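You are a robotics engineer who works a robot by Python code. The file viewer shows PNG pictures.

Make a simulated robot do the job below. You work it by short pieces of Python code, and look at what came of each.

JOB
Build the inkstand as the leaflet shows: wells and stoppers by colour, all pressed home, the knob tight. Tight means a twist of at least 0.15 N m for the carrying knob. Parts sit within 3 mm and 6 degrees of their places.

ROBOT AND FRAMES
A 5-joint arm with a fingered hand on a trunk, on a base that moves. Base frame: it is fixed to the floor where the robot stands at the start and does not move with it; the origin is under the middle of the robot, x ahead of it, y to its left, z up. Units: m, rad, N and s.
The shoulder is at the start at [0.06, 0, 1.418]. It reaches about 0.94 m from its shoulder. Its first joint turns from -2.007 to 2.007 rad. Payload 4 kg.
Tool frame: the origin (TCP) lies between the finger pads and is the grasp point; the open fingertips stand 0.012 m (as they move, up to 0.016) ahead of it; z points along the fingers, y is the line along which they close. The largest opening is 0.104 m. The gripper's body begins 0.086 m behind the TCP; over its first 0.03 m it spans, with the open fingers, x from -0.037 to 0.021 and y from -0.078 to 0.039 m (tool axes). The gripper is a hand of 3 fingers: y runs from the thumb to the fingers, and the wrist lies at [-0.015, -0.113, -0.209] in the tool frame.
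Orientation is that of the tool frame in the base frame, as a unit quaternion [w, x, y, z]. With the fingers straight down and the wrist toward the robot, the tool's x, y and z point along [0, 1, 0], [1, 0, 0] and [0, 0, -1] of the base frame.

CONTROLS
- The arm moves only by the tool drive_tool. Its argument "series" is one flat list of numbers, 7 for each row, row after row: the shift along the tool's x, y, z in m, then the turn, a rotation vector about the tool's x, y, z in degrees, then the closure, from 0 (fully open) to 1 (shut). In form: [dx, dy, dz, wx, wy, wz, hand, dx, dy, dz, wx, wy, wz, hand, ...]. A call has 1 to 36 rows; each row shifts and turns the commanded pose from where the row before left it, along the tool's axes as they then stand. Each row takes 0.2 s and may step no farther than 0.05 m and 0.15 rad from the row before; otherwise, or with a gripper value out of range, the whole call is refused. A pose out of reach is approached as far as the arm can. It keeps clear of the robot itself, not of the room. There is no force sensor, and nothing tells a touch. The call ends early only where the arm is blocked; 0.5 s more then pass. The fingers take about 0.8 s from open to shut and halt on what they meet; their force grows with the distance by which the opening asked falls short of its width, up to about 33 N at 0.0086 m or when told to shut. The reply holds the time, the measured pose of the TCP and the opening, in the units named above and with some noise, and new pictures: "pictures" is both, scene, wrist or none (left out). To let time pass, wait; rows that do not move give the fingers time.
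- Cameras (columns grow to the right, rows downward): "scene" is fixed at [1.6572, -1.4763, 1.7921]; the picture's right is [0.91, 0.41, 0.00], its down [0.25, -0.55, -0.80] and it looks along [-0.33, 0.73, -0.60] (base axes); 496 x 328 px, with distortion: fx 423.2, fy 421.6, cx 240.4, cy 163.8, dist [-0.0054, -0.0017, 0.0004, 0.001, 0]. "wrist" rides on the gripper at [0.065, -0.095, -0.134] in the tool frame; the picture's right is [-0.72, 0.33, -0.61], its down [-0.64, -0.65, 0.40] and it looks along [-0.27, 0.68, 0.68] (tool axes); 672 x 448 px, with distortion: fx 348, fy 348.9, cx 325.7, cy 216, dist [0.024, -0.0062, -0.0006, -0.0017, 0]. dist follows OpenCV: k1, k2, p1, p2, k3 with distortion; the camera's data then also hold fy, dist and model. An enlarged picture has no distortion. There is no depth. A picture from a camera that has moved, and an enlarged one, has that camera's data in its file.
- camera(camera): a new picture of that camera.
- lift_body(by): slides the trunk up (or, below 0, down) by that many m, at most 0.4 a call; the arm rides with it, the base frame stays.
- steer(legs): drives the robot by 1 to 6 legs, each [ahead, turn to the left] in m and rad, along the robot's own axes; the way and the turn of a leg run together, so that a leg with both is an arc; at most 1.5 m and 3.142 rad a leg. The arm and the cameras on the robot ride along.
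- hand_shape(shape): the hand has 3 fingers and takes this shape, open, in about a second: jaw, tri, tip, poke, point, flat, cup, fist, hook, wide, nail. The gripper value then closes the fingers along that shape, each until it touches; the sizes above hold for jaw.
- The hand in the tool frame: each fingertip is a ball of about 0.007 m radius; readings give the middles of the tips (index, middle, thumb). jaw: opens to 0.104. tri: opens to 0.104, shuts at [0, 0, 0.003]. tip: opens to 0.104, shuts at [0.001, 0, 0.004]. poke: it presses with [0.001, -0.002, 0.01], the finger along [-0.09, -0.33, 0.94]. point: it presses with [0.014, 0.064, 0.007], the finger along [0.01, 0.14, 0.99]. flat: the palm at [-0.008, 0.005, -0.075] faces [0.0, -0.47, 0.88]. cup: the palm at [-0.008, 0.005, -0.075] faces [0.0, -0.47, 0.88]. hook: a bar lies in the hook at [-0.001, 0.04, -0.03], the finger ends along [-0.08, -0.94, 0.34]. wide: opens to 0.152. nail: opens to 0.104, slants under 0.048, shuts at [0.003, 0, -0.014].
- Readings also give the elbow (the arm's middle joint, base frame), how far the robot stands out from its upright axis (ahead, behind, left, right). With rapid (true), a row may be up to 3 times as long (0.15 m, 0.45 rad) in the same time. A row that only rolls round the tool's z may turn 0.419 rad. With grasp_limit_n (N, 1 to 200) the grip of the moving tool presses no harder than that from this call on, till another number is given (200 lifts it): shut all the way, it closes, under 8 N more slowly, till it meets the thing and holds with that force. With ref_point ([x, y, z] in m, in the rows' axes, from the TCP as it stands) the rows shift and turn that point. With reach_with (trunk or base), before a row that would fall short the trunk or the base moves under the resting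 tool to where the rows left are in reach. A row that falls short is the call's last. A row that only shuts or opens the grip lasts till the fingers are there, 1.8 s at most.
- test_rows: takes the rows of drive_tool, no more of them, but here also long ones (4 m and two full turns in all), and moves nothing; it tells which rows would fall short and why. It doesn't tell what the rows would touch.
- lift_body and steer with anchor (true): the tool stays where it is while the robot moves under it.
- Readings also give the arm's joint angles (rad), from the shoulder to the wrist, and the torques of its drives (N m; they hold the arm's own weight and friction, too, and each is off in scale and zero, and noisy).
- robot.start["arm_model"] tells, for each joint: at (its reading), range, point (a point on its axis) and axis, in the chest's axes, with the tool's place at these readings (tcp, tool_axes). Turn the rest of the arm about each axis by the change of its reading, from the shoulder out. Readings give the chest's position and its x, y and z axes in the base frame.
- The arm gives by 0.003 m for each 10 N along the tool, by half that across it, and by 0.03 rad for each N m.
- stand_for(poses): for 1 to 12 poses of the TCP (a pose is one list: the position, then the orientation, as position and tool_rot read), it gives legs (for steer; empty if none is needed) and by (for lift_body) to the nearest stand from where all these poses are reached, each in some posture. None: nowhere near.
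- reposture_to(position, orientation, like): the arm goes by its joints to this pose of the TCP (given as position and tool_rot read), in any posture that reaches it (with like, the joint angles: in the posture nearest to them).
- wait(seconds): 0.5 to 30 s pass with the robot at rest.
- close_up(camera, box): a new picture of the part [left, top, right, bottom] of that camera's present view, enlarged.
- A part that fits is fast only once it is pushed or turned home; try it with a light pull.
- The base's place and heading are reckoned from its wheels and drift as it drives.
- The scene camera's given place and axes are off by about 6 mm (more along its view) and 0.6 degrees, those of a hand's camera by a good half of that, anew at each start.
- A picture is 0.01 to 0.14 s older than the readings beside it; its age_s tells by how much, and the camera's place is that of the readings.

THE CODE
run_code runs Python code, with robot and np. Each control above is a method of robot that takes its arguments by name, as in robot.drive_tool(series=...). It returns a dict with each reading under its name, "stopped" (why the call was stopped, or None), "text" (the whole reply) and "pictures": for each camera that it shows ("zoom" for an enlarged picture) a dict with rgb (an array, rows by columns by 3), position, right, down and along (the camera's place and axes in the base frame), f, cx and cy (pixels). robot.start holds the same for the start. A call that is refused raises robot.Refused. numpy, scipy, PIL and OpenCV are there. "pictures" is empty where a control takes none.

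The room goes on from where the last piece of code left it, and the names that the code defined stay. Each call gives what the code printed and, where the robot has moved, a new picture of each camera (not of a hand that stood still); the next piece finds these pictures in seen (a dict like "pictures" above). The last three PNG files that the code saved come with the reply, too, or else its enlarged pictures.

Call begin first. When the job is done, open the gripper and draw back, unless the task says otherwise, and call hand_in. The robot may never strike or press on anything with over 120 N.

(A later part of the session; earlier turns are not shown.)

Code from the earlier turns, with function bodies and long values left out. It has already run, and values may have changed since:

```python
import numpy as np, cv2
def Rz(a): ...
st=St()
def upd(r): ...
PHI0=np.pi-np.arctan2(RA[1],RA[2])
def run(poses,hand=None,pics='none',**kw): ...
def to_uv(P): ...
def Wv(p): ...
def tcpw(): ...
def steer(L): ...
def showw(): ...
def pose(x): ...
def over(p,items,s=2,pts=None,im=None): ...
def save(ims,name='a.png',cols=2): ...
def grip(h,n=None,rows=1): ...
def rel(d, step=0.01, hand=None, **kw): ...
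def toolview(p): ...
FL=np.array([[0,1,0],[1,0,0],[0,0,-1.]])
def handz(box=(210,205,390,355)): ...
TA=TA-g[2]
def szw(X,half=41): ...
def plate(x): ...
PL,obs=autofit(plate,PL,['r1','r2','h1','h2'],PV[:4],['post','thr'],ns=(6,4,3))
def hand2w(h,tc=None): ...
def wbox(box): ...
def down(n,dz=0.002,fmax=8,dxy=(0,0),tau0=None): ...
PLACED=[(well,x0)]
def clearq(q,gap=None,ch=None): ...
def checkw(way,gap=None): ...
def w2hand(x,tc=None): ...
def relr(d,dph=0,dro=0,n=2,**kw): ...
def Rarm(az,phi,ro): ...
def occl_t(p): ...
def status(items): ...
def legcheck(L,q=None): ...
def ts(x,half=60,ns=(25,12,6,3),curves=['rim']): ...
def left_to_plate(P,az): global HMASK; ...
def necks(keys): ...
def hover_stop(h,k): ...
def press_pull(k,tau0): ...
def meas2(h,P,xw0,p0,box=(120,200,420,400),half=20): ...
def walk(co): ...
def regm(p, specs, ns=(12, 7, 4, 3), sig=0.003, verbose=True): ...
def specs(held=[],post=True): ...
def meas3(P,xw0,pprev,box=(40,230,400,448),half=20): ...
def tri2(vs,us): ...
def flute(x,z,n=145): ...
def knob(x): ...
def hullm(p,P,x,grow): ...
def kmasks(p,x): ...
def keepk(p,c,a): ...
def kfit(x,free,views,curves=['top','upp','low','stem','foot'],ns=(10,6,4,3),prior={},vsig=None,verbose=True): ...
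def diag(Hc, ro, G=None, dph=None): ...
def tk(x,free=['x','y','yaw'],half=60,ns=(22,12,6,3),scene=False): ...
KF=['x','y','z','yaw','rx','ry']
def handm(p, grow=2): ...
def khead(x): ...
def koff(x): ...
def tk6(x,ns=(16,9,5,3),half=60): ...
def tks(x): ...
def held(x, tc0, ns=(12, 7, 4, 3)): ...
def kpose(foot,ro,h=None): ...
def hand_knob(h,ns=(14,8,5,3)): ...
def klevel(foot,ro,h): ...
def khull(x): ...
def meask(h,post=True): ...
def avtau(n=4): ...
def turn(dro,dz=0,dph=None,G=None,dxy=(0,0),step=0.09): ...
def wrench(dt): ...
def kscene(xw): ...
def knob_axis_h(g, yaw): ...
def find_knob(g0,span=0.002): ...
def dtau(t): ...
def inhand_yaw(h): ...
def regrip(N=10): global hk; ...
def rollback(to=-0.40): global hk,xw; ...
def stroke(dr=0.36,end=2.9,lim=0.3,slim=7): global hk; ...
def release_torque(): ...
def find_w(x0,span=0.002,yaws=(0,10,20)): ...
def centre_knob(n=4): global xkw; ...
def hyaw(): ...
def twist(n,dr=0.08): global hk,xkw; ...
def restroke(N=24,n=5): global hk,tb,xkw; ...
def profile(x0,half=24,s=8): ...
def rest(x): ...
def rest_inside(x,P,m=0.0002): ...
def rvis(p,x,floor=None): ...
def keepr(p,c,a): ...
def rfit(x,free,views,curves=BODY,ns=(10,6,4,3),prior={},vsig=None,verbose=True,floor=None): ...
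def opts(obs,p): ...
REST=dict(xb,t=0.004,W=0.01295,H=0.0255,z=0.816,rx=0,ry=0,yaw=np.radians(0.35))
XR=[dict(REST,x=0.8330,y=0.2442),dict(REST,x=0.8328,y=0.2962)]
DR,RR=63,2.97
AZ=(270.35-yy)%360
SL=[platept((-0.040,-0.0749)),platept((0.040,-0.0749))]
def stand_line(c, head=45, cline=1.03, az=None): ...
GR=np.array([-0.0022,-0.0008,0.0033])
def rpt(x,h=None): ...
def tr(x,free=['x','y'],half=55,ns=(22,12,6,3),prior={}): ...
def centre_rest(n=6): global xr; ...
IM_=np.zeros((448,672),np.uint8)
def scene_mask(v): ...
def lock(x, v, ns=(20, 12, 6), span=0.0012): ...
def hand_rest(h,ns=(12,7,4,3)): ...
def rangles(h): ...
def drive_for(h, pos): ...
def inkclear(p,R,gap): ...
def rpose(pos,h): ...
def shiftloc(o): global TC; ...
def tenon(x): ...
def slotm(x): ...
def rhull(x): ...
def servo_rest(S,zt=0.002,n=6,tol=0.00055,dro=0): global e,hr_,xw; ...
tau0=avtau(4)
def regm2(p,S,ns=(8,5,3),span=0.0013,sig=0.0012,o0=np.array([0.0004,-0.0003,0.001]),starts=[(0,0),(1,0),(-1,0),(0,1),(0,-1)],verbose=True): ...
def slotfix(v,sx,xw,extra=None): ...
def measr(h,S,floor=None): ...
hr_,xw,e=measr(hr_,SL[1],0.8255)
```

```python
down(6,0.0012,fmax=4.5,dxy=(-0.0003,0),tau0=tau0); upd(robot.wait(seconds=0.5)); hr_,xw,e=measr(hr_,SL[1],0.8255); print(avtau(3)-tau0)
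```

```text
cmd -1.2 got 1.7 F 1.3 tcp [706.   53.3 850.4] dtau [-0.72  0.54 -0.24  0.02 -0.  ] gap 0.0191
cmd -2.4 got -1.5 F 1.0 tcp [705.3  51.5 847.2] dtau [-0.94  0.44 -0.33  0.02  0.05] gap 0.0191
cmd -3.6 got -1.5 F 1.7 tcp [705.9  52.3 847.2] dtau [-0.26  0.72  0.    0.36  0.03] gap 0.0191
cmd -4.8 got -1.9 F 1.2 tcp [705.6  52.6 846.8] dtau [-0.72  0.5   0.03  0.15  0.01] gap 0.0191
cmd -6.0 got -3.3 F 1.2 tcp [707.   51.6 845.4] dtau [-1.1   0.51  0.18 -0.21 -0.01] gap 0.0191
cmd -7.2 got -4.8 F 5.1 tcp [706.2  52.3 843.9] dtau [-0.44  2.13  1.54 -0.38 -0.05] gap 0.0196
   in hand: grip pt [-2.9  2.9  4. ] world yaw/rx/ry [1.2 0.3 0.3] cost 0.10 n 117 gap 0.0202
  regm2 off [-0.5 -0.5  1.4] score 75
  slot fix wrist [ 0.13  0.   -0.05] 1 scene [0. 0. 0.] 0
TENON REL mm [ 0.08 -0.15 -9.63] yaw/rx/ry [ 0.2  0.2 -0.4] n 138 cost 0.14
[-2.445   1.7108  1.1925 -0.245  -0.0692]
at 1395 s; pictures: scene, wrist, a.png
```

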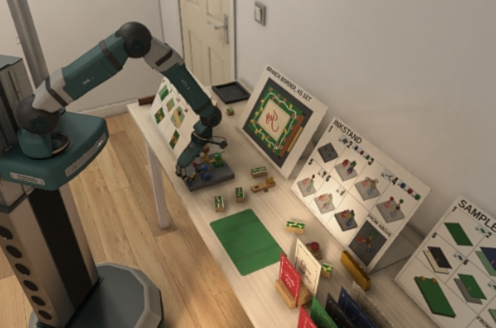

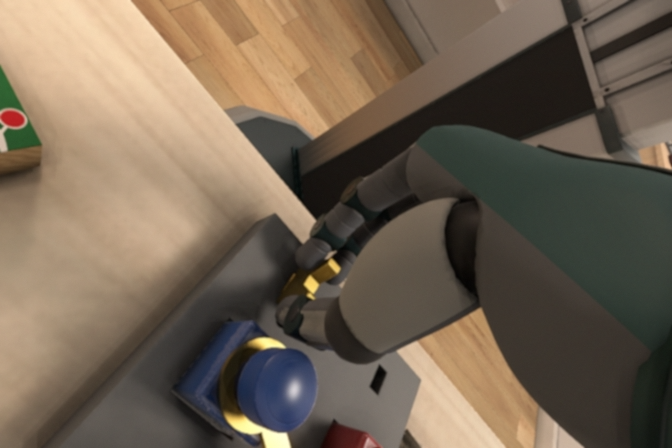

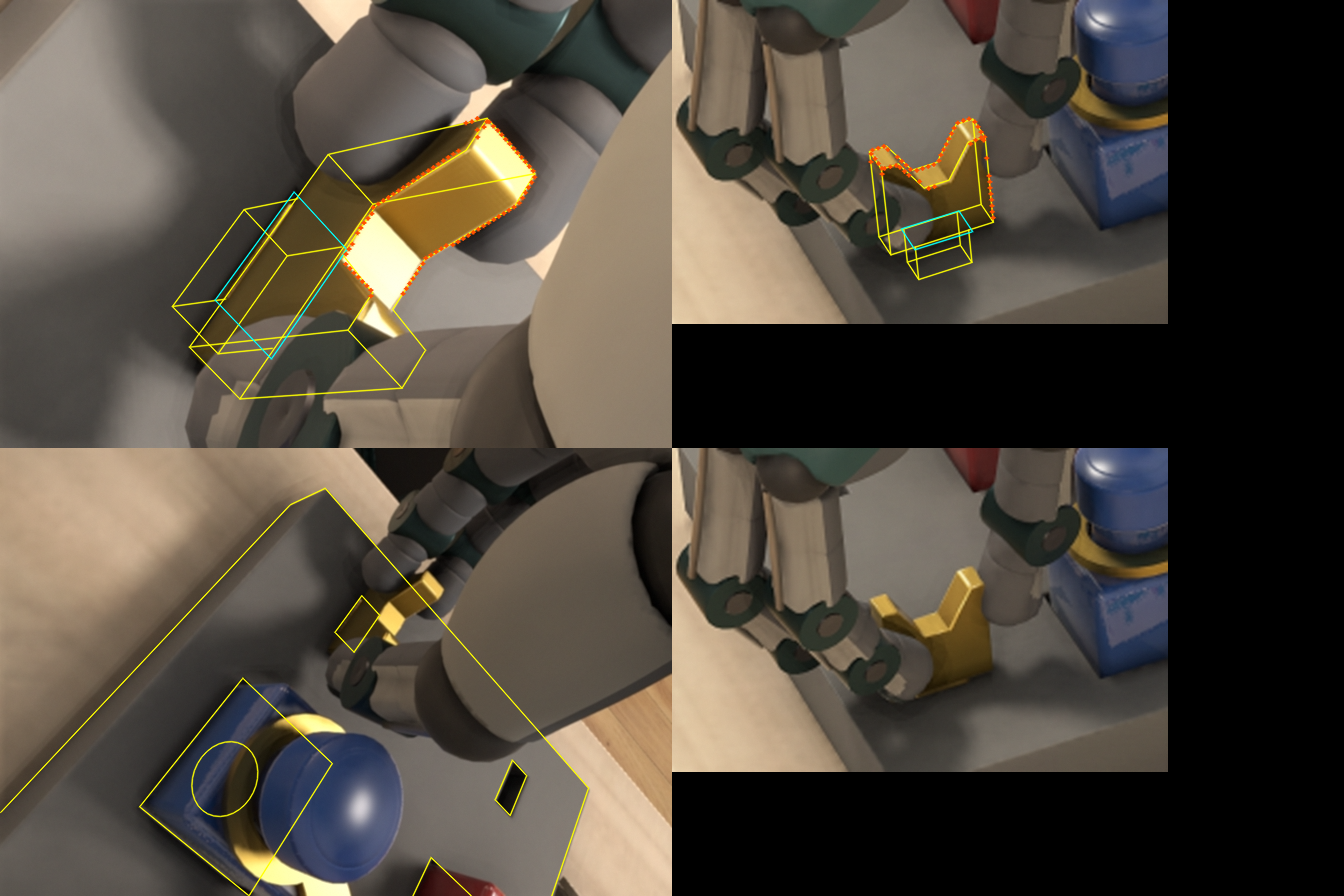

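```python
def rz(S):
    v=szw(S+[0,0,0.018],13); v['off']=np.array([0.00065,0.0001,0.00175]); v['ns']=0.8; v['sig']=0.15; v['m']=scene_mask(v)
    x=dict(REST,x=S[0],y=S[1],z=S[2],yaw=PL['yaw'],rx=0,ry=0); best=None
    for dz in (0,0.0012,0.0025,0.004):
        try: x_,ob=rfit(dict(x,z=x['z']+dz),['z'],[v],['vL','vR','e1','e6'],ns=(8,5,3),verbose=False,floor=0.8255)
        except ValueError: continue
        sc=rfit.n*(0.5-rfit.cost)
        if best is None or sc>best[0]: best=(sc,x_,ob)
    print('   rest shoulder above plate %.2f mm, score %.0f'%((best[1]['z']-S[2])*1000,best[0])); return over(v,[(rest,x)],1)
ims=[rz(SL[1])]
for i in range(5):
    rel([-0.0004 if i<2 else 0,0,0.0012]); d_=avtau(2)-tau0; F_=d_[1]/0.43; print('F %.1f'%F_,d_.round(2),'z %.1f'%(st.p[2]*1000))
    if F_<-3: break
upd(robot.wait(seconds=0.5)); ims.append(rz(SL[1])); save(ims)
```

```text
rest shoulder above plate 0.20 mm, score 13
F 1.0 [-3.86  0.42  0.76  0.07 -0.17] z 843.9
F 0.1 [-3.12  0.05  0.34  0.64 -0.21] z 844.2
F -4.3 [-0.81 -1.85 -0.04  0.68 -0.05] z 844.7
   rest shoulder above plate 0.46 mm, score 10
at 1398 s; pictures: scene, wrist, a.png
```

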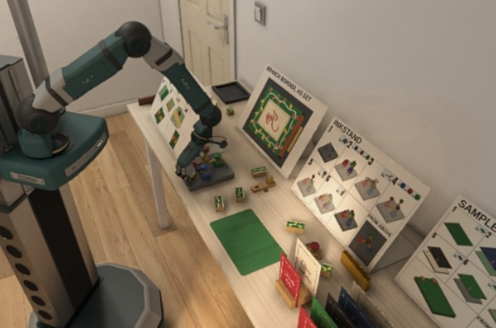

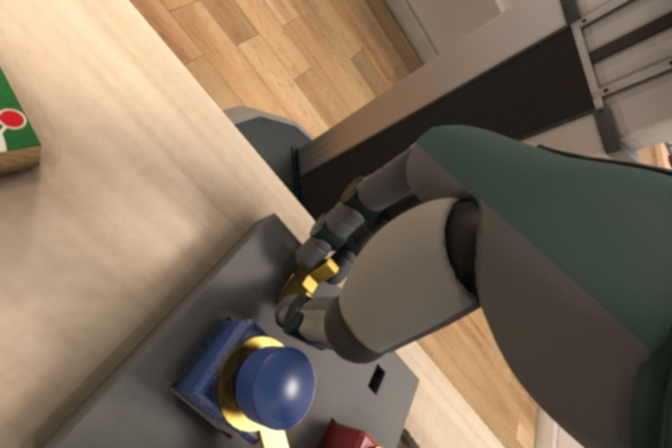

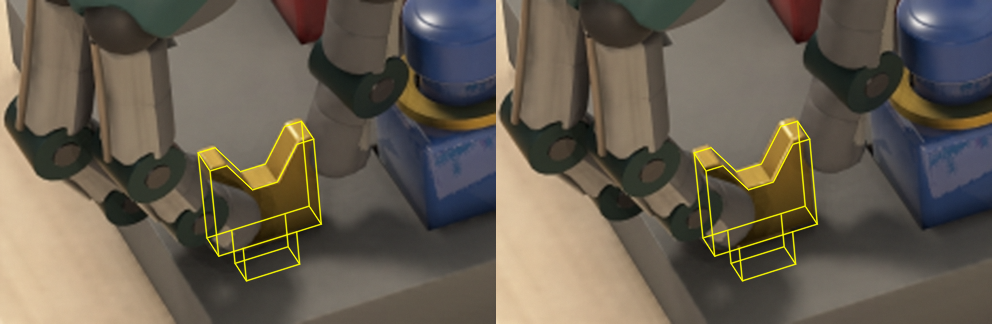

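```python
rel([0,0,-0.0015]); grip(0.77,7); rel([0,-0.0012,0]); grip(0.735,7); upd(robot.wait(seconds=0.5)); print(st.gap,(avtau(3)-tau0).round(2)); im1=rz(SL[1])
rel([0,-0.002,0.03],0.005); upd(robot.wait(seconds=0.5)); im2=rz(SL[1]); save([im1,im2])
```

```text
0.0273 [-0.37 -0.01 -0.12 -0.09  0.03]
   rest shoulder above plate 0.41 mm, score 11
   rest shoulder above plate 0.38 mm, score 9
at 1403 s; pictures: scene, wrist, a.png
```

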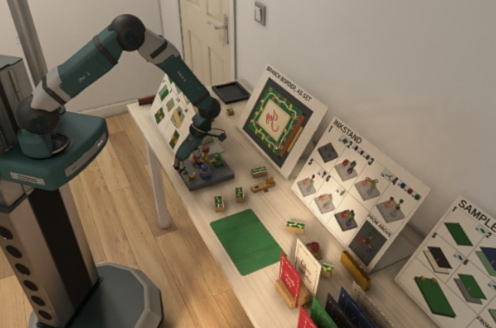

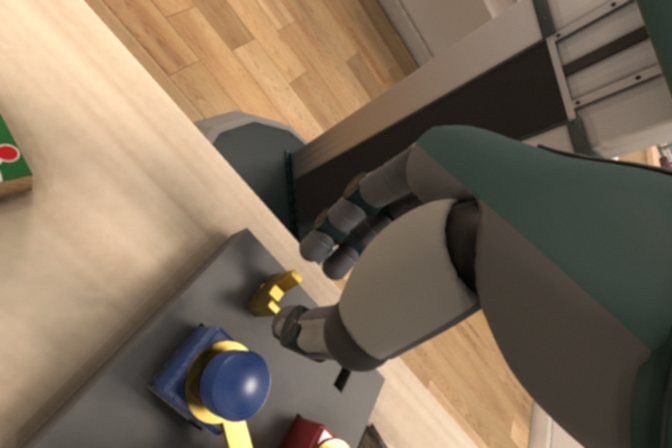

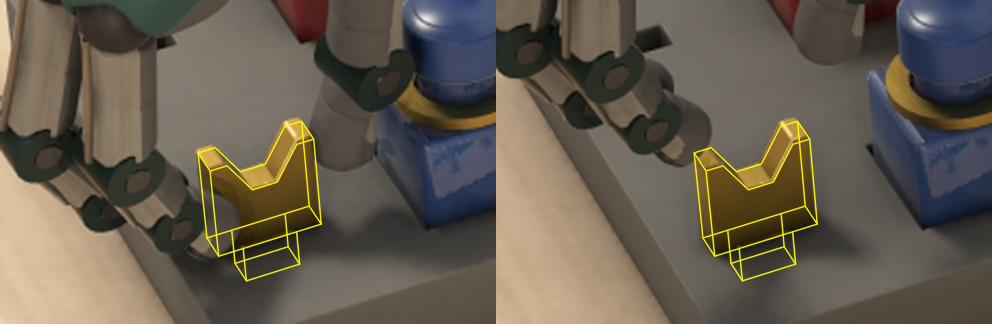

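```python
PLACED.append((rhull,dict(REST,x=SL[1][0],y=SL[1][1],z=SL[1][2],yaw=PL['yaw'],rx=0,ry=0)))
p_=tcpw()[0]; ps,cl=checkw([([p_[0]+0.01,p_[1]-0.005,0.94],DR,RR),([0.74,0.09,0.99],DR,RR)]); assert cl[0]>0.03
print(min(inkclear(to_uv(a)[0],Rz(-TA)@b,0.028)['knob'] for a,b in ps)); run(ps); grip(0.6,7); grip(0.67,7)
h0_=w2hand(XR[1],(rpt(XR[1])-Rarm(np.radians(AZ),PHI0+np.radians(DR),RR)@GR,Rarm(np.radians(AZ),PHI0+np.radians(DR),RR)))
s_,dp_,ro_=drive_for(h0_,pose(XR[1])[1]); c_=legcheck([[s_,0]]); print(c_); assert c_[0][0]>0.04
steer([[float(s_),0]]); showw()
wy,R,q=diag(rpt(XR[1]),RR,GR,DR); print(q,'yaw y',np.degrees(np.arctan2(R[1,1],R[0,1]))%360,clearq(q,0.035))
ps,cl=checkw([(wy[0]+[0,-0.04,0.11],DR,RR),(wy[0]+[0,-0.01,0.055],DR,RR)]); assert cl[0]>0.025
run(ps); upd(robot.wait(seconds=0.5)); showw(); xr,im=tr(XR[1],ns=(30,15,7)); save([im])
```

```text
clear [0.1238 0.0777]
42.8
az 82.3 dph 63.0 roll 2.970 drive 0.114 reach 0.654
(array([0.166, 0.727]), array([ 0.7068, -0.3265,  0.8038]))
base now [ 0.7064 -0.3252] 45.9
tcp [0.8175 0.1704 0.9899] yaw_y -89.69 z [-0.0816  0.191  -0.9782] q [-0.63   0.675  1.634  1.292  2.965] gap 0.0346 tau [ -0.2  -18.76  -7.6    0.5    0.07] chest z 1.1874
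[-0.6303  1.3441  0.8134  1.4378  2.97  ] yaw y 270.0889453377236 (np.float64(0.04421512387709129), 0, np.float64(0.014009189809144895))
clear [0.0763 0.069 ]
tcp [0.8359 0.2854 0.8886] yaw_y -90.17 z [-0.0725  0.1982 -0.9775] q [-0.628  1.178  0.976  1.436  2.971] gap 0.0346 tau [  0.19 -24.28  -8.6    0.46   0.06] chest z 1.1874
   rest [832.3 296.7 816. ] [0.4 0.  0. ] grip point in tool [ 0.6  0.2 58.3] cost 0.12 n 193
at 1411 s; pictures: scene, wrist, a.png
```

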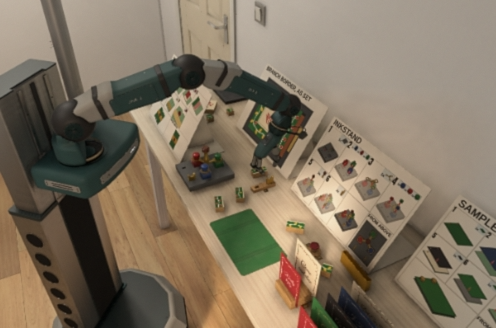

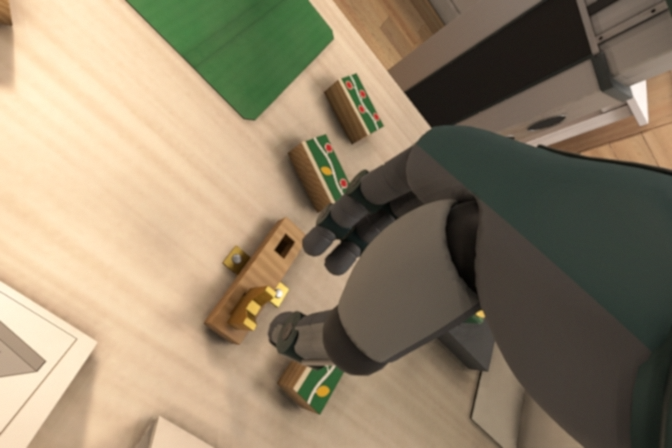

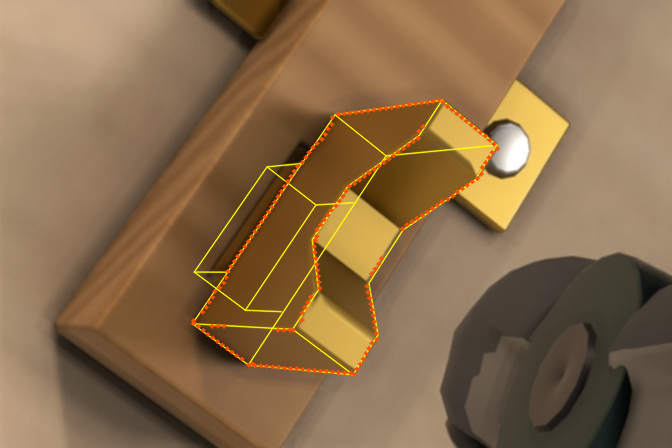

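```python
GR=np.array([-0.0022,0.0002,0.0033])
for dz_ in (0.03,0.016,0.008):
    wy,R,q=diag(rpt(xr),RR,GR,DR); rel(wy[0]+[0,0,dz_]-tcpw()[0],0.007); upd(robot.wait(seconds=0.5)); xr,im=tr(xr); assert tr.sc>35
im=centre_rest() ; print(tr.g)
assert np.abs(tr.g-GR).max()<0.002
tb=avtau(4); grip(0.73,7); grip(0.77,7); grip(1.0,7); upd(robot.wait(seconds=0.8)); print(st.gap,st.tips.ravel(),(avtau(3)-tb).round(2))
xr,im=tr(xr,KF,prior=dict(z=0.001,rx=0.03,ry=0.03,yaw=0.05)); s_=szw(rpt(xr)+[0,0,0.003],14); save([im,s_['rgb']])
```

```text
rest [832.9 298.  816. ] [0.4 0.  0. ] grip point in tool [ 0.7  4.4 32.9] cost 0.12 n 188
   rest [832.1 296.9 816. ] [0.4 0.  0. ] grip point in tool [-1.   4.7 17.8] cost 0.11 n 188
   rest [832.9 297.9 816. ] [0.4 0.  0. ] grip point in tool [-2.1  1.1 12.6] cost 0.11 n 169
   rest [833.3 296.7 816. ] [0.4 0.  0. ] grip point in tool [-2.  -0.7  2.5] cost 0.10 n 210
[-0.002  -0.0007  0.0025]
0.0225 [ 0.0062  0.0148  0.0031 -0.011   0.0185  0.0036  0.0001 -0.0164  0.0016] [-0.22  0.58  0.74  0.04 -0.02]
   rest [833.6 295.6 816.7] [-2.2  0.4 -0.5] grip point in tool [-1.8  0.5  1.9] cost 0.13 n 94
at 1422 s; pictures: scene, wrist, a.png
```

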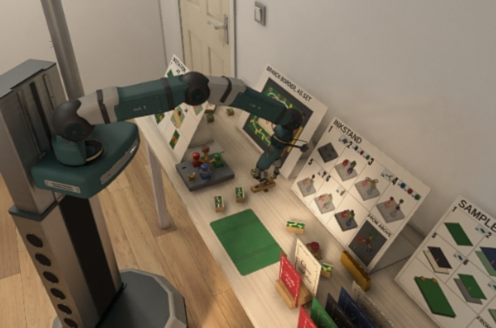

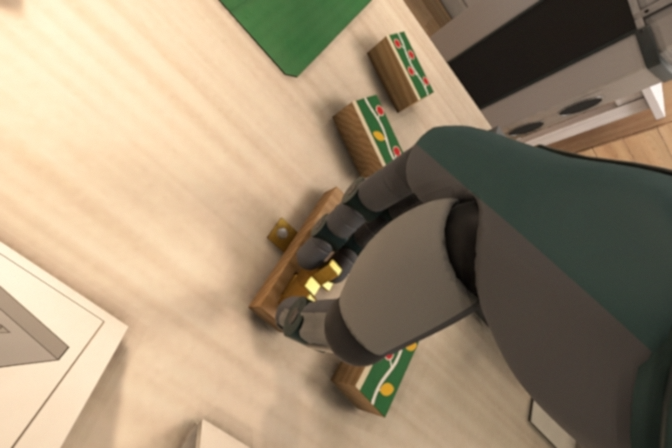

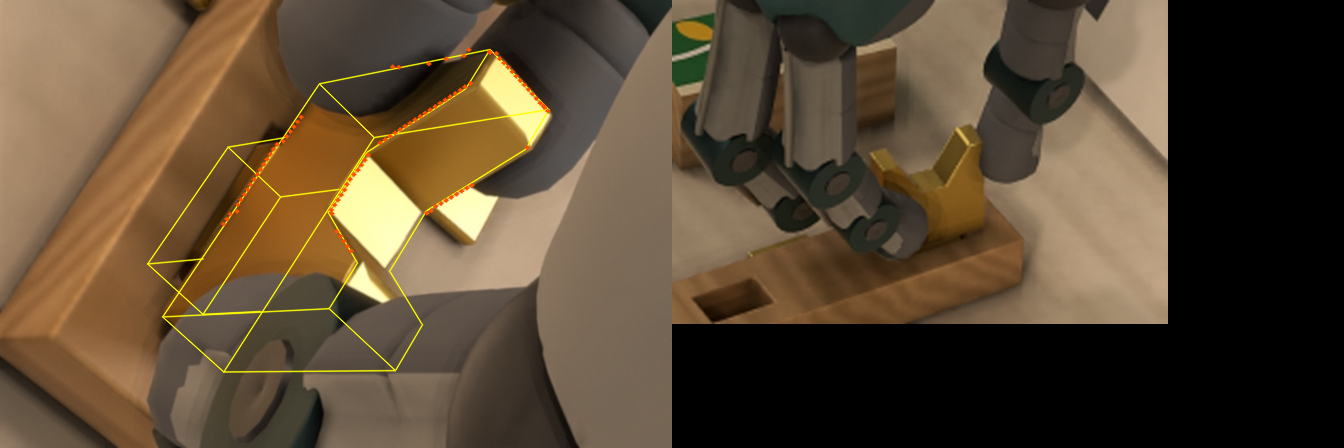

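```python
rel([0,0,0.004],0.002); upd(robot.wait(seconds=0.5)); print((avtau(2)-tb).round(2))
rel([0,0,0.018],0.003); upd(robot.wait(seconds=1)); print((avtau(2)-tb).round(2))
def relock(h):
    p=handz((240,236,366,320)); tv=toolview(p); tv['m']=occl_t(Wv(p))|IM_; d,sc=lock(h,tv); print('lock',(d*1000).round(1),round(sc)); return dict(h,x=h['x']+d[0],y=h['y']+d[1],z=h['z']+d[2])
g_=FL@rpt(hr_); d_=FL@(np.array([-0.0024,0.0018,0.0035])-g_); hr_.update(x=hr_['x']+d_[0],y=hr_['y']+d_[1],z=hr_['z']+d_[2])
hr_=relock(hr_); hr_,im=hand_rest(hr_); hr_,im=hand_rest(hr_); s_=szw(rpt(hand2w(hr_),0.005),13); save([im,s_['rgb']])
```

```text
[-0.   -0.34 -0.18  0.11 -0.04]
[-0.01 -0.17 -0.43  0.06 -0.03]
lock [ 2.2 -0.9 -2. ] 52
   in hand: grip pt [-3.2  3.7  5.2] world yaw/rx/ry [-4.   3.9 -2. ] cost 0.10 n 155 gap 0.0178
   in hand: grip pt [-3.1  3.6  4.9] world yaw/rx/ry [-3.9  3.8 -1.9] cost 0.09 n 152 gap 0.0178
at 1426 s; pictures: scene, wrist, a.png
```

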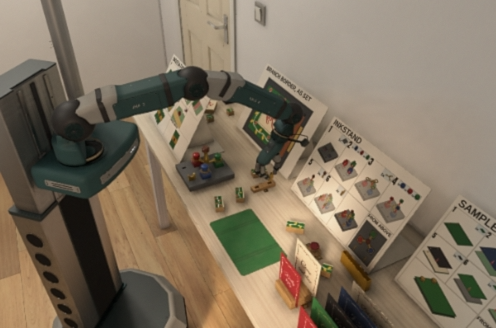

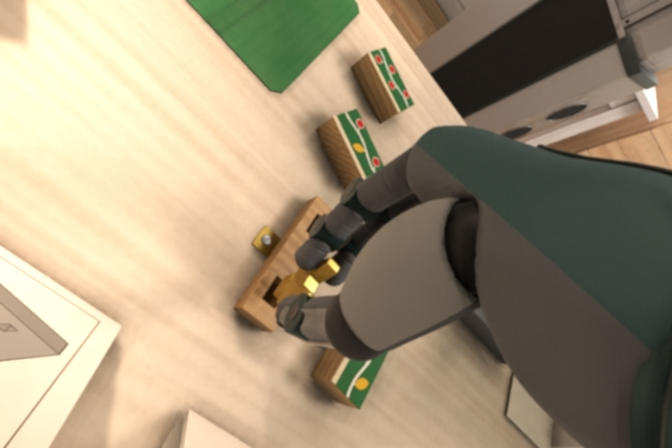

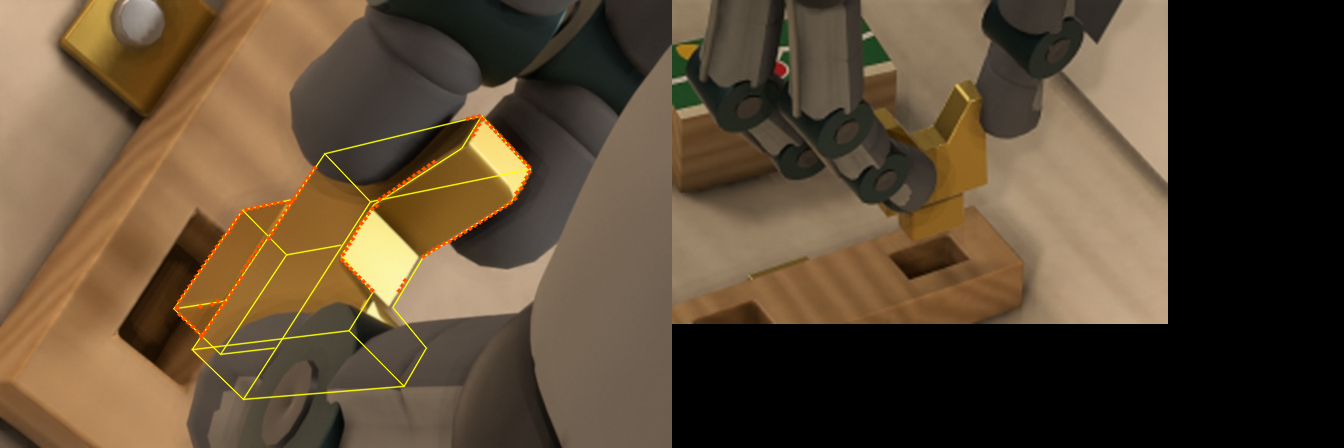

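```python
print(st.tips.ravel())
for d_ in (0.008,-0.008,0.008):
    rel([0,0,d_],0.004); upd(robot.wait(seconds=0.5)); hr_,im=hand_rest(hr_); print(st.tips.ravel())
save([im])
```

```text
[ 0.0064  0.0139  0.0035 -0.0113  0.018   0.0047  0.0003 -0.0159  0.0034]
   in hand: grip pt [-3.   3.5  4.8] world yaw/rx/ry [-4.   3.7 -2. ] cost 0.09 n 146 gap 0.0178
[ 0.0064  0.0139  0.0035 -0.0113  0.018   0.0047  0.0003 -0.0159  0.0034]
   in hand: grip pt [-3.   3.4  4.7] world yaw/rx/ry [-3.9  3.7 -1.9] cost 0.09 n 157 gap 0.0178
[ 0.0064  0.0139  0.0035 -0.0113  0.018   0.0047  0.0003 -0.0159  0.0034]
   in hand: grip pt [-2.9  3.3  4.6] world yaw/rx/ry [-3.9  3.6 -1.7] cost 0.09 n 141 gap 0.0178
[ 0.0064  0.0139  0.0035 -0.0113  0.018   0.0047  0.0003 -0.0159  0.0034]
at 1430 s; pictures: scene, wrist, a.png
```

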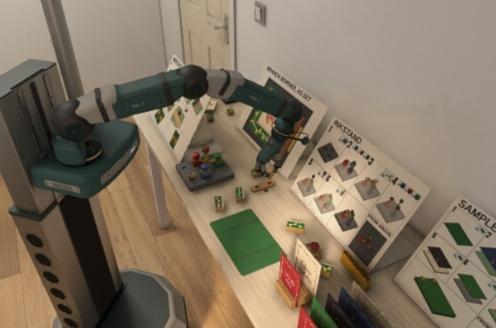

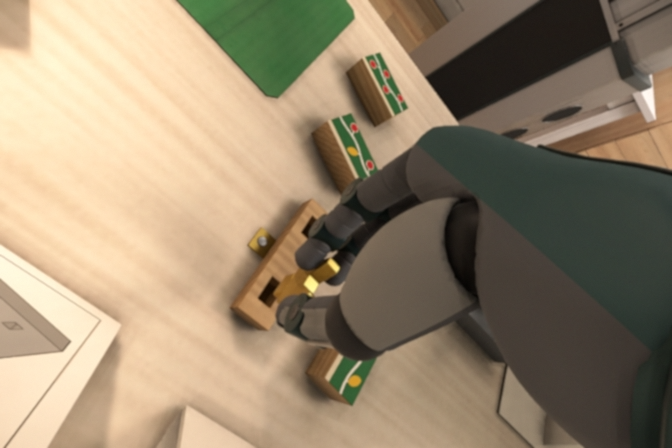

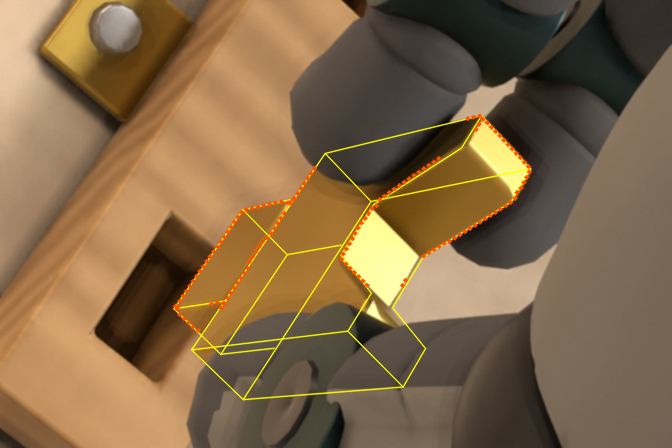

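```python
p_=tcpw()[0]; rel([0,0,0.02],0.006); ps,cl=checkw([([p_[0],p_[1]-0.03,0.93],DR,RR),([0.84,0.21,0.985],DR,RR)]); assert cl[0]>0.03; run(ps); upd(robot.wait(seconds=0.5)); hr_,im=hand_rest(hr_)
s_,dp_,ro_=drive_for(hr_,SL[0]); c_=legcheck([[s_,0]]); print(c_); assert c_[0][0]>0.04
steer([[float(s_),0]]); showw(); hr_,im=hand_rest(hr_)
vw=regm(wbox((100,230,430,448)),specs([(rhull,hand2w(hr_))],False),ns=(22,12,7,4,3),sig=0.006); im=over(vw,[(plate,PL),PLACED[4]],1)
wy,R,q=rpose(SL[0],hr_); print(wy,q,inkclear(wy[0],R,0.0185),clearq(q,0.028))
save([im])
```

```text
clear [0.0927 0.0886]
   in hand: grip pt [-3.   3.1  4.4] world yaw/rx/ry [-5.1  3.5 -0.1] cost 0.10 n 132 gap 0.0171
az 86.3 dph 66.6 roll 2.970 drive -0.235 reach 0.588
(array([0.132, 0.722]), array([ 0.5431, -0.4937,  0.8008]))
base now [ 0.5427 -0.4969] 45.8
tcp [0.6798 0.0453 0.9841] yaw_y -91.51 z [-0.074   0.1978 -0.9774] q [-0.595  0.792  1.429  1.372  2.964] gap 0.0171 tau [  0.36 -20.6   -8.2    0.52  -0.02] chest z 1.1855
   in hand: grip pt [-2.9  3.1  4.4] world yaw/rx/ry [-5.1  3.8 -0.3] cost 0.10 n 160 gap 0.0171
  regm off [0.9 1.3 0.1] n 198 med 0.21
(array([0.6265, 0.0524, 0.8449]), np.float64(66.77329854883723), np.float64(2.9748505348998773)) [-0.7046  1.1076  1.2922  1.2614  2.9749] {'stop': 1.1, 'ring': 4.8, 'knob': 27.6, 'well': 4.3, 'plate': 5.2} (np.float64(0.033980823790281195), 50, np.float64(0.02653615026969547))
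at 1435 s; pictures: scene, wrist, a.png
```

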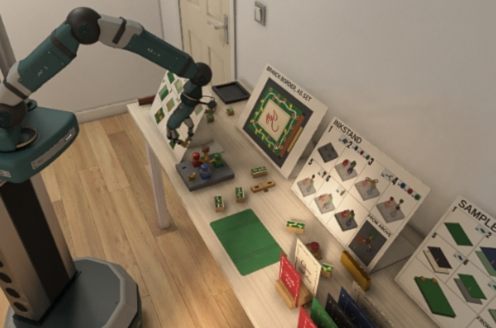

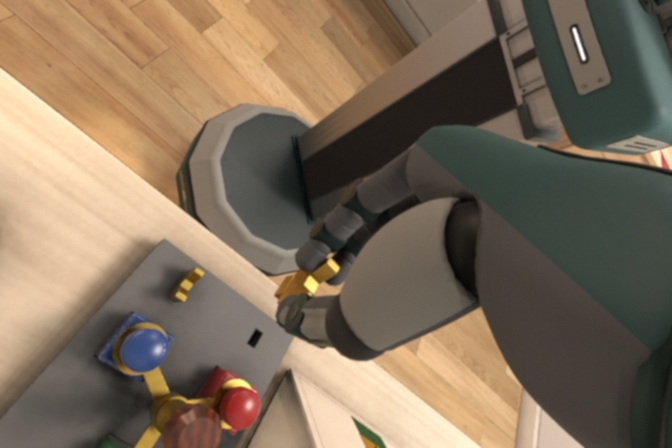

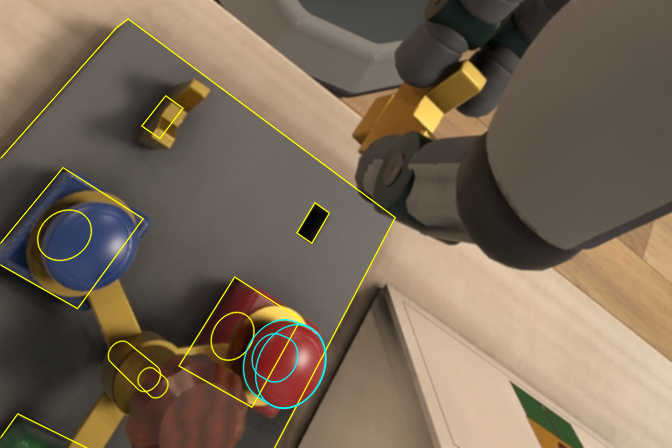

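```python
shiftloc(vw['off']*[1,1,0]-[0.0004,-0.0003,0])
wy2,R,q=rpose(SL[0]+[0,-0.008,0.03],hr_); ps,cl=checkw([(wy2[0]+[0.01,-0.01,0.055],*wy2[1:]),wy2]); kc=[min(inkclear(to_uv(a)[0],Rz(-TA)@b,0.02)[k] for k in('knob','stop')) for a,b in ps]; print(kc); assert cl[0]>0.025 and min(kc)>8
run(ps); wy,R,q=rpose(SL[0]+[0,-0.001,0.017],hr_); rel(wy[0]-tcpw()[0],0.005); upd(robot.wait(seconds=0.5)); showw()
hr_,xw,e=measr(hr_,SL[0]); tau0=avtau(4)
```

```text
clear [0.0509 0.0572]
[59.4, 53.4, 53.8, 35.1, 17.2]
tcp [0.6279 0.0513 0.8625] yaw_y -85.78 z [-0.0932  0.1256 -0.9877] q [-0.705  1.059  1.332  1.269  2.972] gap 0.0171 tau [  0.02 -22.79  -7.43   0.72   0.08] chest z 1.1866
   in hand: grip pt [-2.8  2.9  4.2] world yaw/rx/ry [-0.   0.3  0. ] cost 0.10 n 144 gap 0.0171
  regm2 off [ 0.3 -1.3  0.1] score 109
  slot fix wrist [ 0.43 -0.24  0.04] 49 scene [ 0.03  0.02 -0.03] 24
TENON REL mm [ 1.74 -3.28  8.49] yaw/rx/ry [-0.4  0.5 -0. ] n 208 cost 0.13
at 1439 s; pictures: scene, wrist, a.png
```

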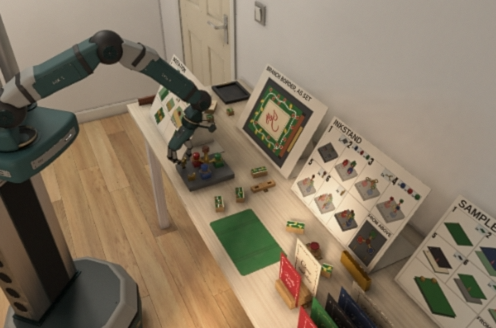

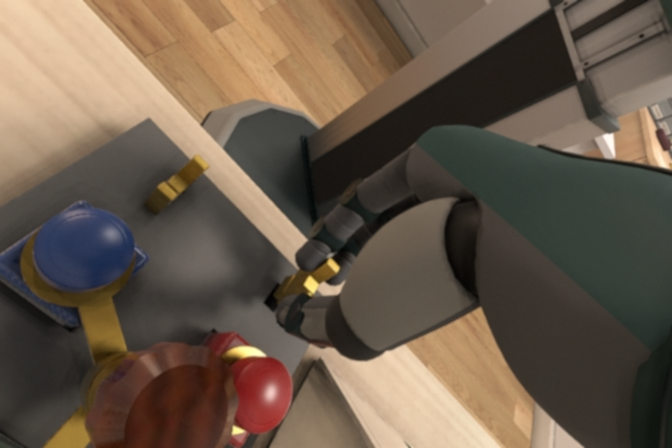

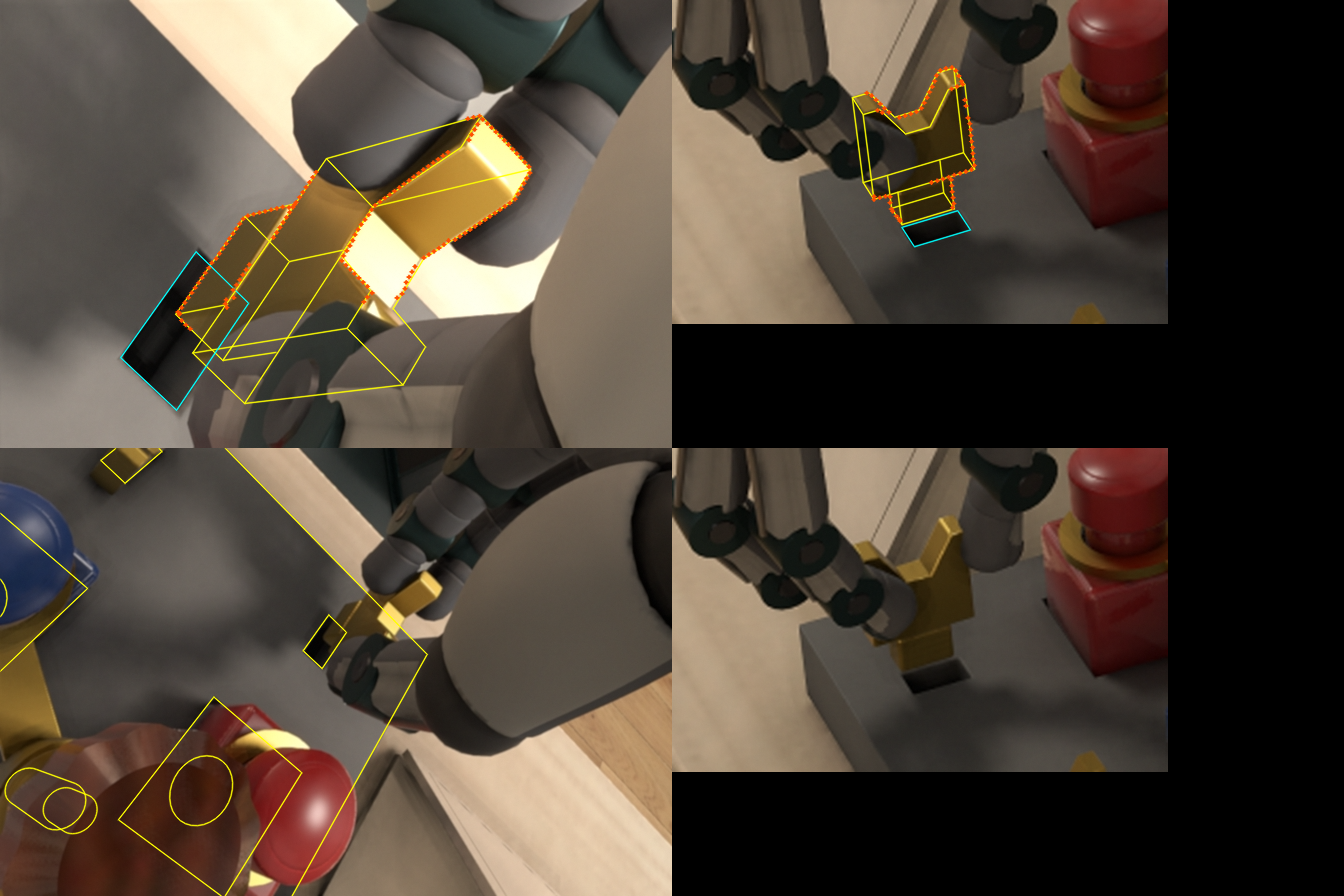

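```python
servo_rest(SL[0],zt=0.0025,n=4,tol=0.0007); print(avtau(3)-tau0)
```

```text
in hand: grip pt [-2.7  2.9  4.1] world yaw/rx/ry [-0.6  0.5 -0.1] cost 0.11 n 139 gap 0.0171
  regm2 off [ 0.7 -2.1  0.2] score 104
  slot fix wrist [ 0.32 -0.28  0.11] 46 scene [ 0.1   0.15 -0.03] 23
TENON REL mm [-0.16  0.44  2.96] yaw/rx/ry [-0.9  0.5 -0.2] n 216 cost 0.14
[ 0.1925 -0.2242 -0.0092 -0.0133 -0.045 ]
at 1440 s; pictures: scene, wrist, a.png
```

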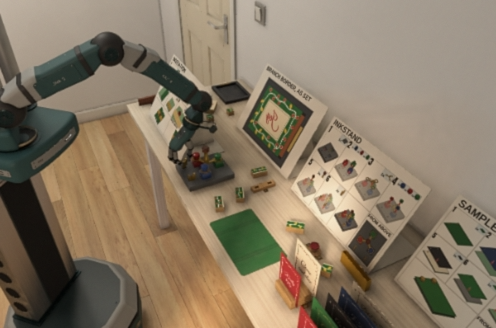

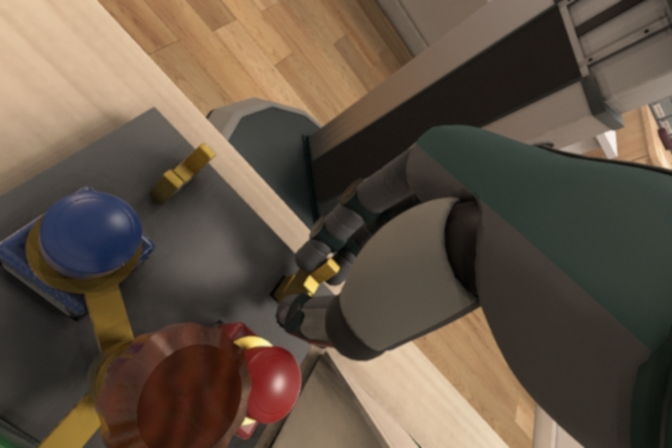

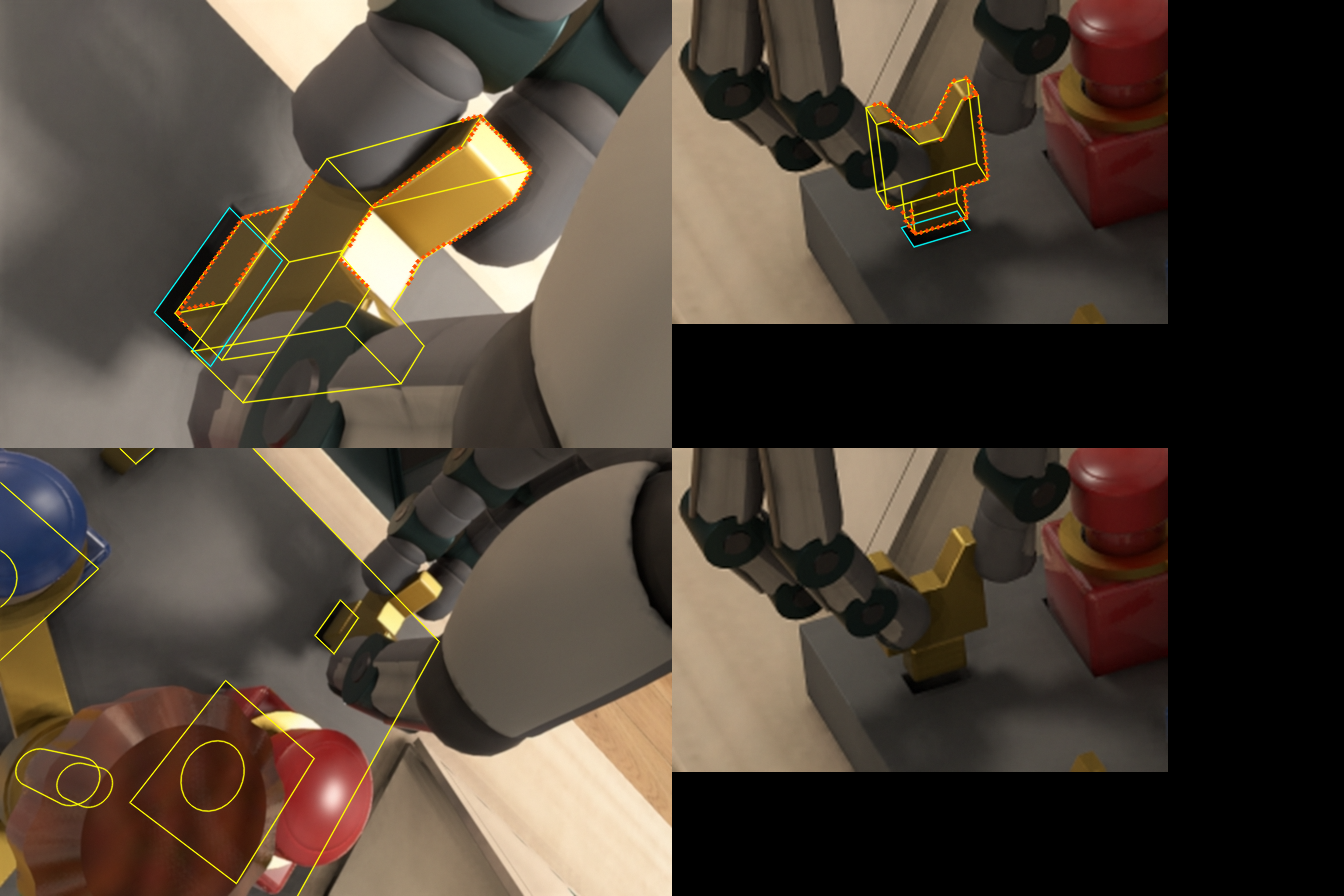

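```python
down(5,0.0014,fmax=2.3,dxy=(0.0001,-0.0002),tau0=tau0); upd(robot.wait(seconds=0.5)); hr_,xw,e=measr(hr_,SL[0],0.8255); print(avtau(3)-tau0)
```

```text
cmd -1.4 got -1.7 F -1.6 tcp [623.9  53.7 854.9] dtau [ 0.17 -0.82  0.25 -0.08  0.01] gap 0.0171
cmd -2.8 got -3.3 F -0.2 tcp [625.5  53.1 853.3] dtau [ 0.62 -0.11 -0.46 -0.05  0.03] gap 0.0171
cmd -4.2 got -3.4 F 0.4 tcp [625.4  53.2 853.2] dtau [ 0.38  0.21 -0.36  0.12  0.03] gap 0.0171
cmd -5.6 got -5.0 F 0.1 tcp [625.   53.  851.6] dtau [-0.45  0.03  1.2   0.18  0.04] gap 0.0171
cmd -7.0 got -6.3 F 0.9 tcp [624.7  53.1 850.3] dtau [-0.22  0.43  0.03 -0.07 -0.06] gap 0.0171
   in hand: grip pt [-2.7  2.9  4.1] world yaw/rx/ry [-0.9 -0.8 -0.1] cost 0.11 n 126 gap 0.0171
  regm2 off [ 1.4 -1.4  0.1] score 94
  slot fix wrist [ 0.19  0.08 -0.14] 5 scene [-0.01 -0.07 -0.03] 1
TENON REL mm [-0.27 -0.11 -4.46] yaw/rx/ry [-1.2  0.6 -1.7] n 160 cost 0.13
[-0.6675 -0.0442  0.3242 -0.04   -0.0583]
at 1444 s; pictures: scene, wrist, a.png
```

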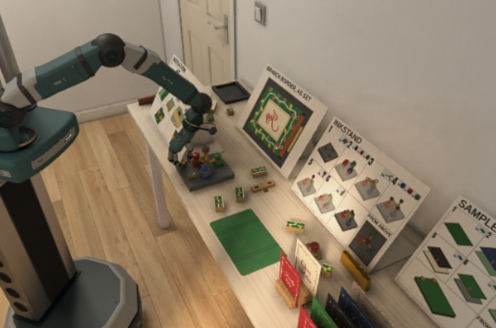

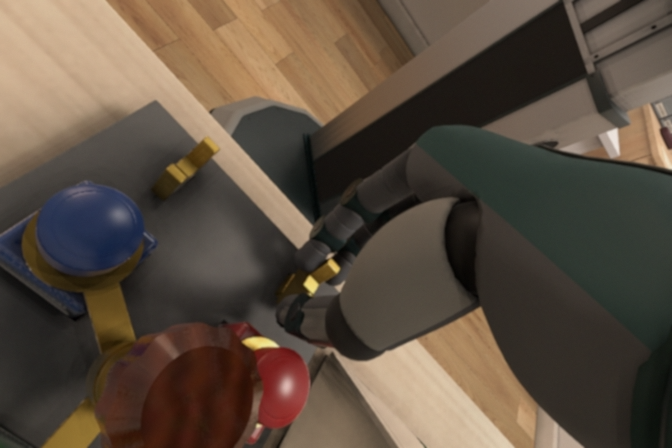

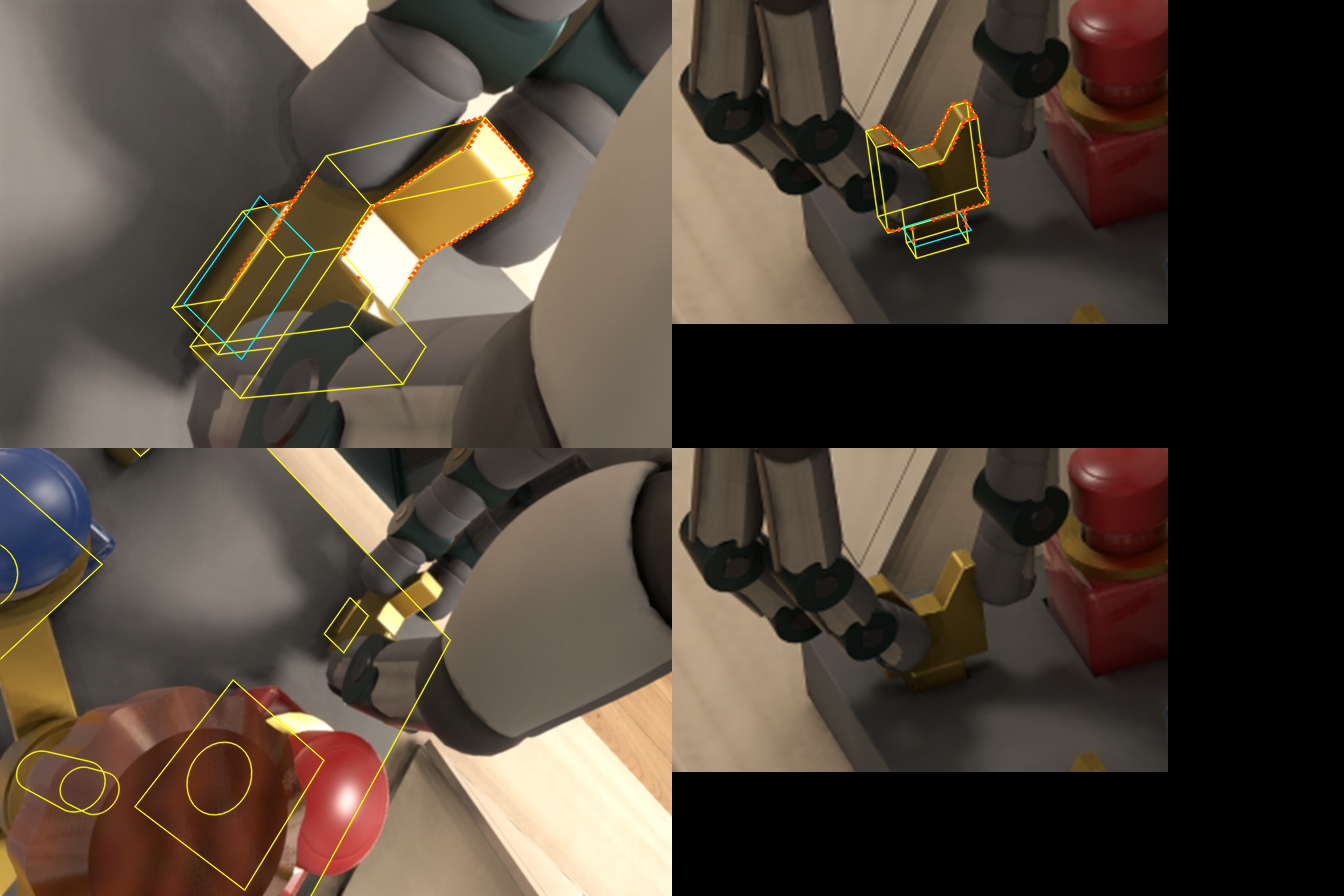

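```python
down(9,0.0012,fmax=5,dxy=(0.0003,0),tau0=tau0); upd(robot.wait(seconds=0.5)); d_=avtau(3)-tau0; print(d_.round(2)); ims=[rz(SL[0])]
for i in range(6):
    rel([0,0,0.0012]); d_=avtau(2)-tau0; F_=d_[1]/0.52; print('F %.1f'%F_,d_.round(2),'z %.1f'%(st.p[2]*1000),st.gap)
    if F_<-3: break
upd(robot.wait(seconds=0.5)); ims.append(rz(SL[0])); save(ims)
```

```text
cmd -1.2 got -1.8 F -0.3 tcp [625.1  55.  848.6] dtau [ 0.05 -0.17 -0.19 -0.26 -0.16] gap 0.0171
cmd -2.4 got -3.4 F 1.0 tcp [626.   54.2 847. ] dtau [-0.69  0.52 -0.48 -0.03  0.01] gap 0.0171
cmd -3.6 got -3.4 F -0.6 tcp [624.5  54.7 847. ] dtau [-0.19 -0.28 -0.49 -0.18 -0.1 ] gap 0.0171
cmd -4.8 got -5.1 F -0.6 tcp [625.2  54.1 845.3] dtau [-0.42 -0.3  -0.38 -0.33 -0.06] gap 0.0173
cmd -6.0 got -5.6 F 2.1 tcp [625.2  53.8 844.8] dtau [-1.36  1.07  0.96 -0.64 -0.12] gap 0.0171
cmd -7.2 got -6.4 F 5.1 tcp [625.6  53.8 844. ] dtau [-1.44  2.57  0.72 -0.81 -0.18] gap 0.0172
[-1.74  2.52  1.07 -0.81 -0.11]
   rest shoulder above plate 0.70 mm, score 10
F 3.0 [-1.43  1.56  0.72 -0.51 -0.14] z 844.1 0.0172
F 0.9 [-1.68  0.48  0.61 -0.19 -0.11] z 844.4 0.0172
F -1.6 [-2.   -0.85 -0.02  0.08 -0.1 ] z 845.1 0.0171
F -3.0 [-2.21 -1.55 -0.25  0.41 -0.1 ] z 845.4 0.017
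F -0.3 [-1.32 -0.15 -0.24  0.5  -0.05] z 847.4 0.0171
F 0.2 [ 0.34  0.13  0.73  0.28 -0.07] z 848.8 0.0171
   rest shoulder above plate 5.07 mm, score 5
at 1453 s; pictures: scene, wrist, a.png
```

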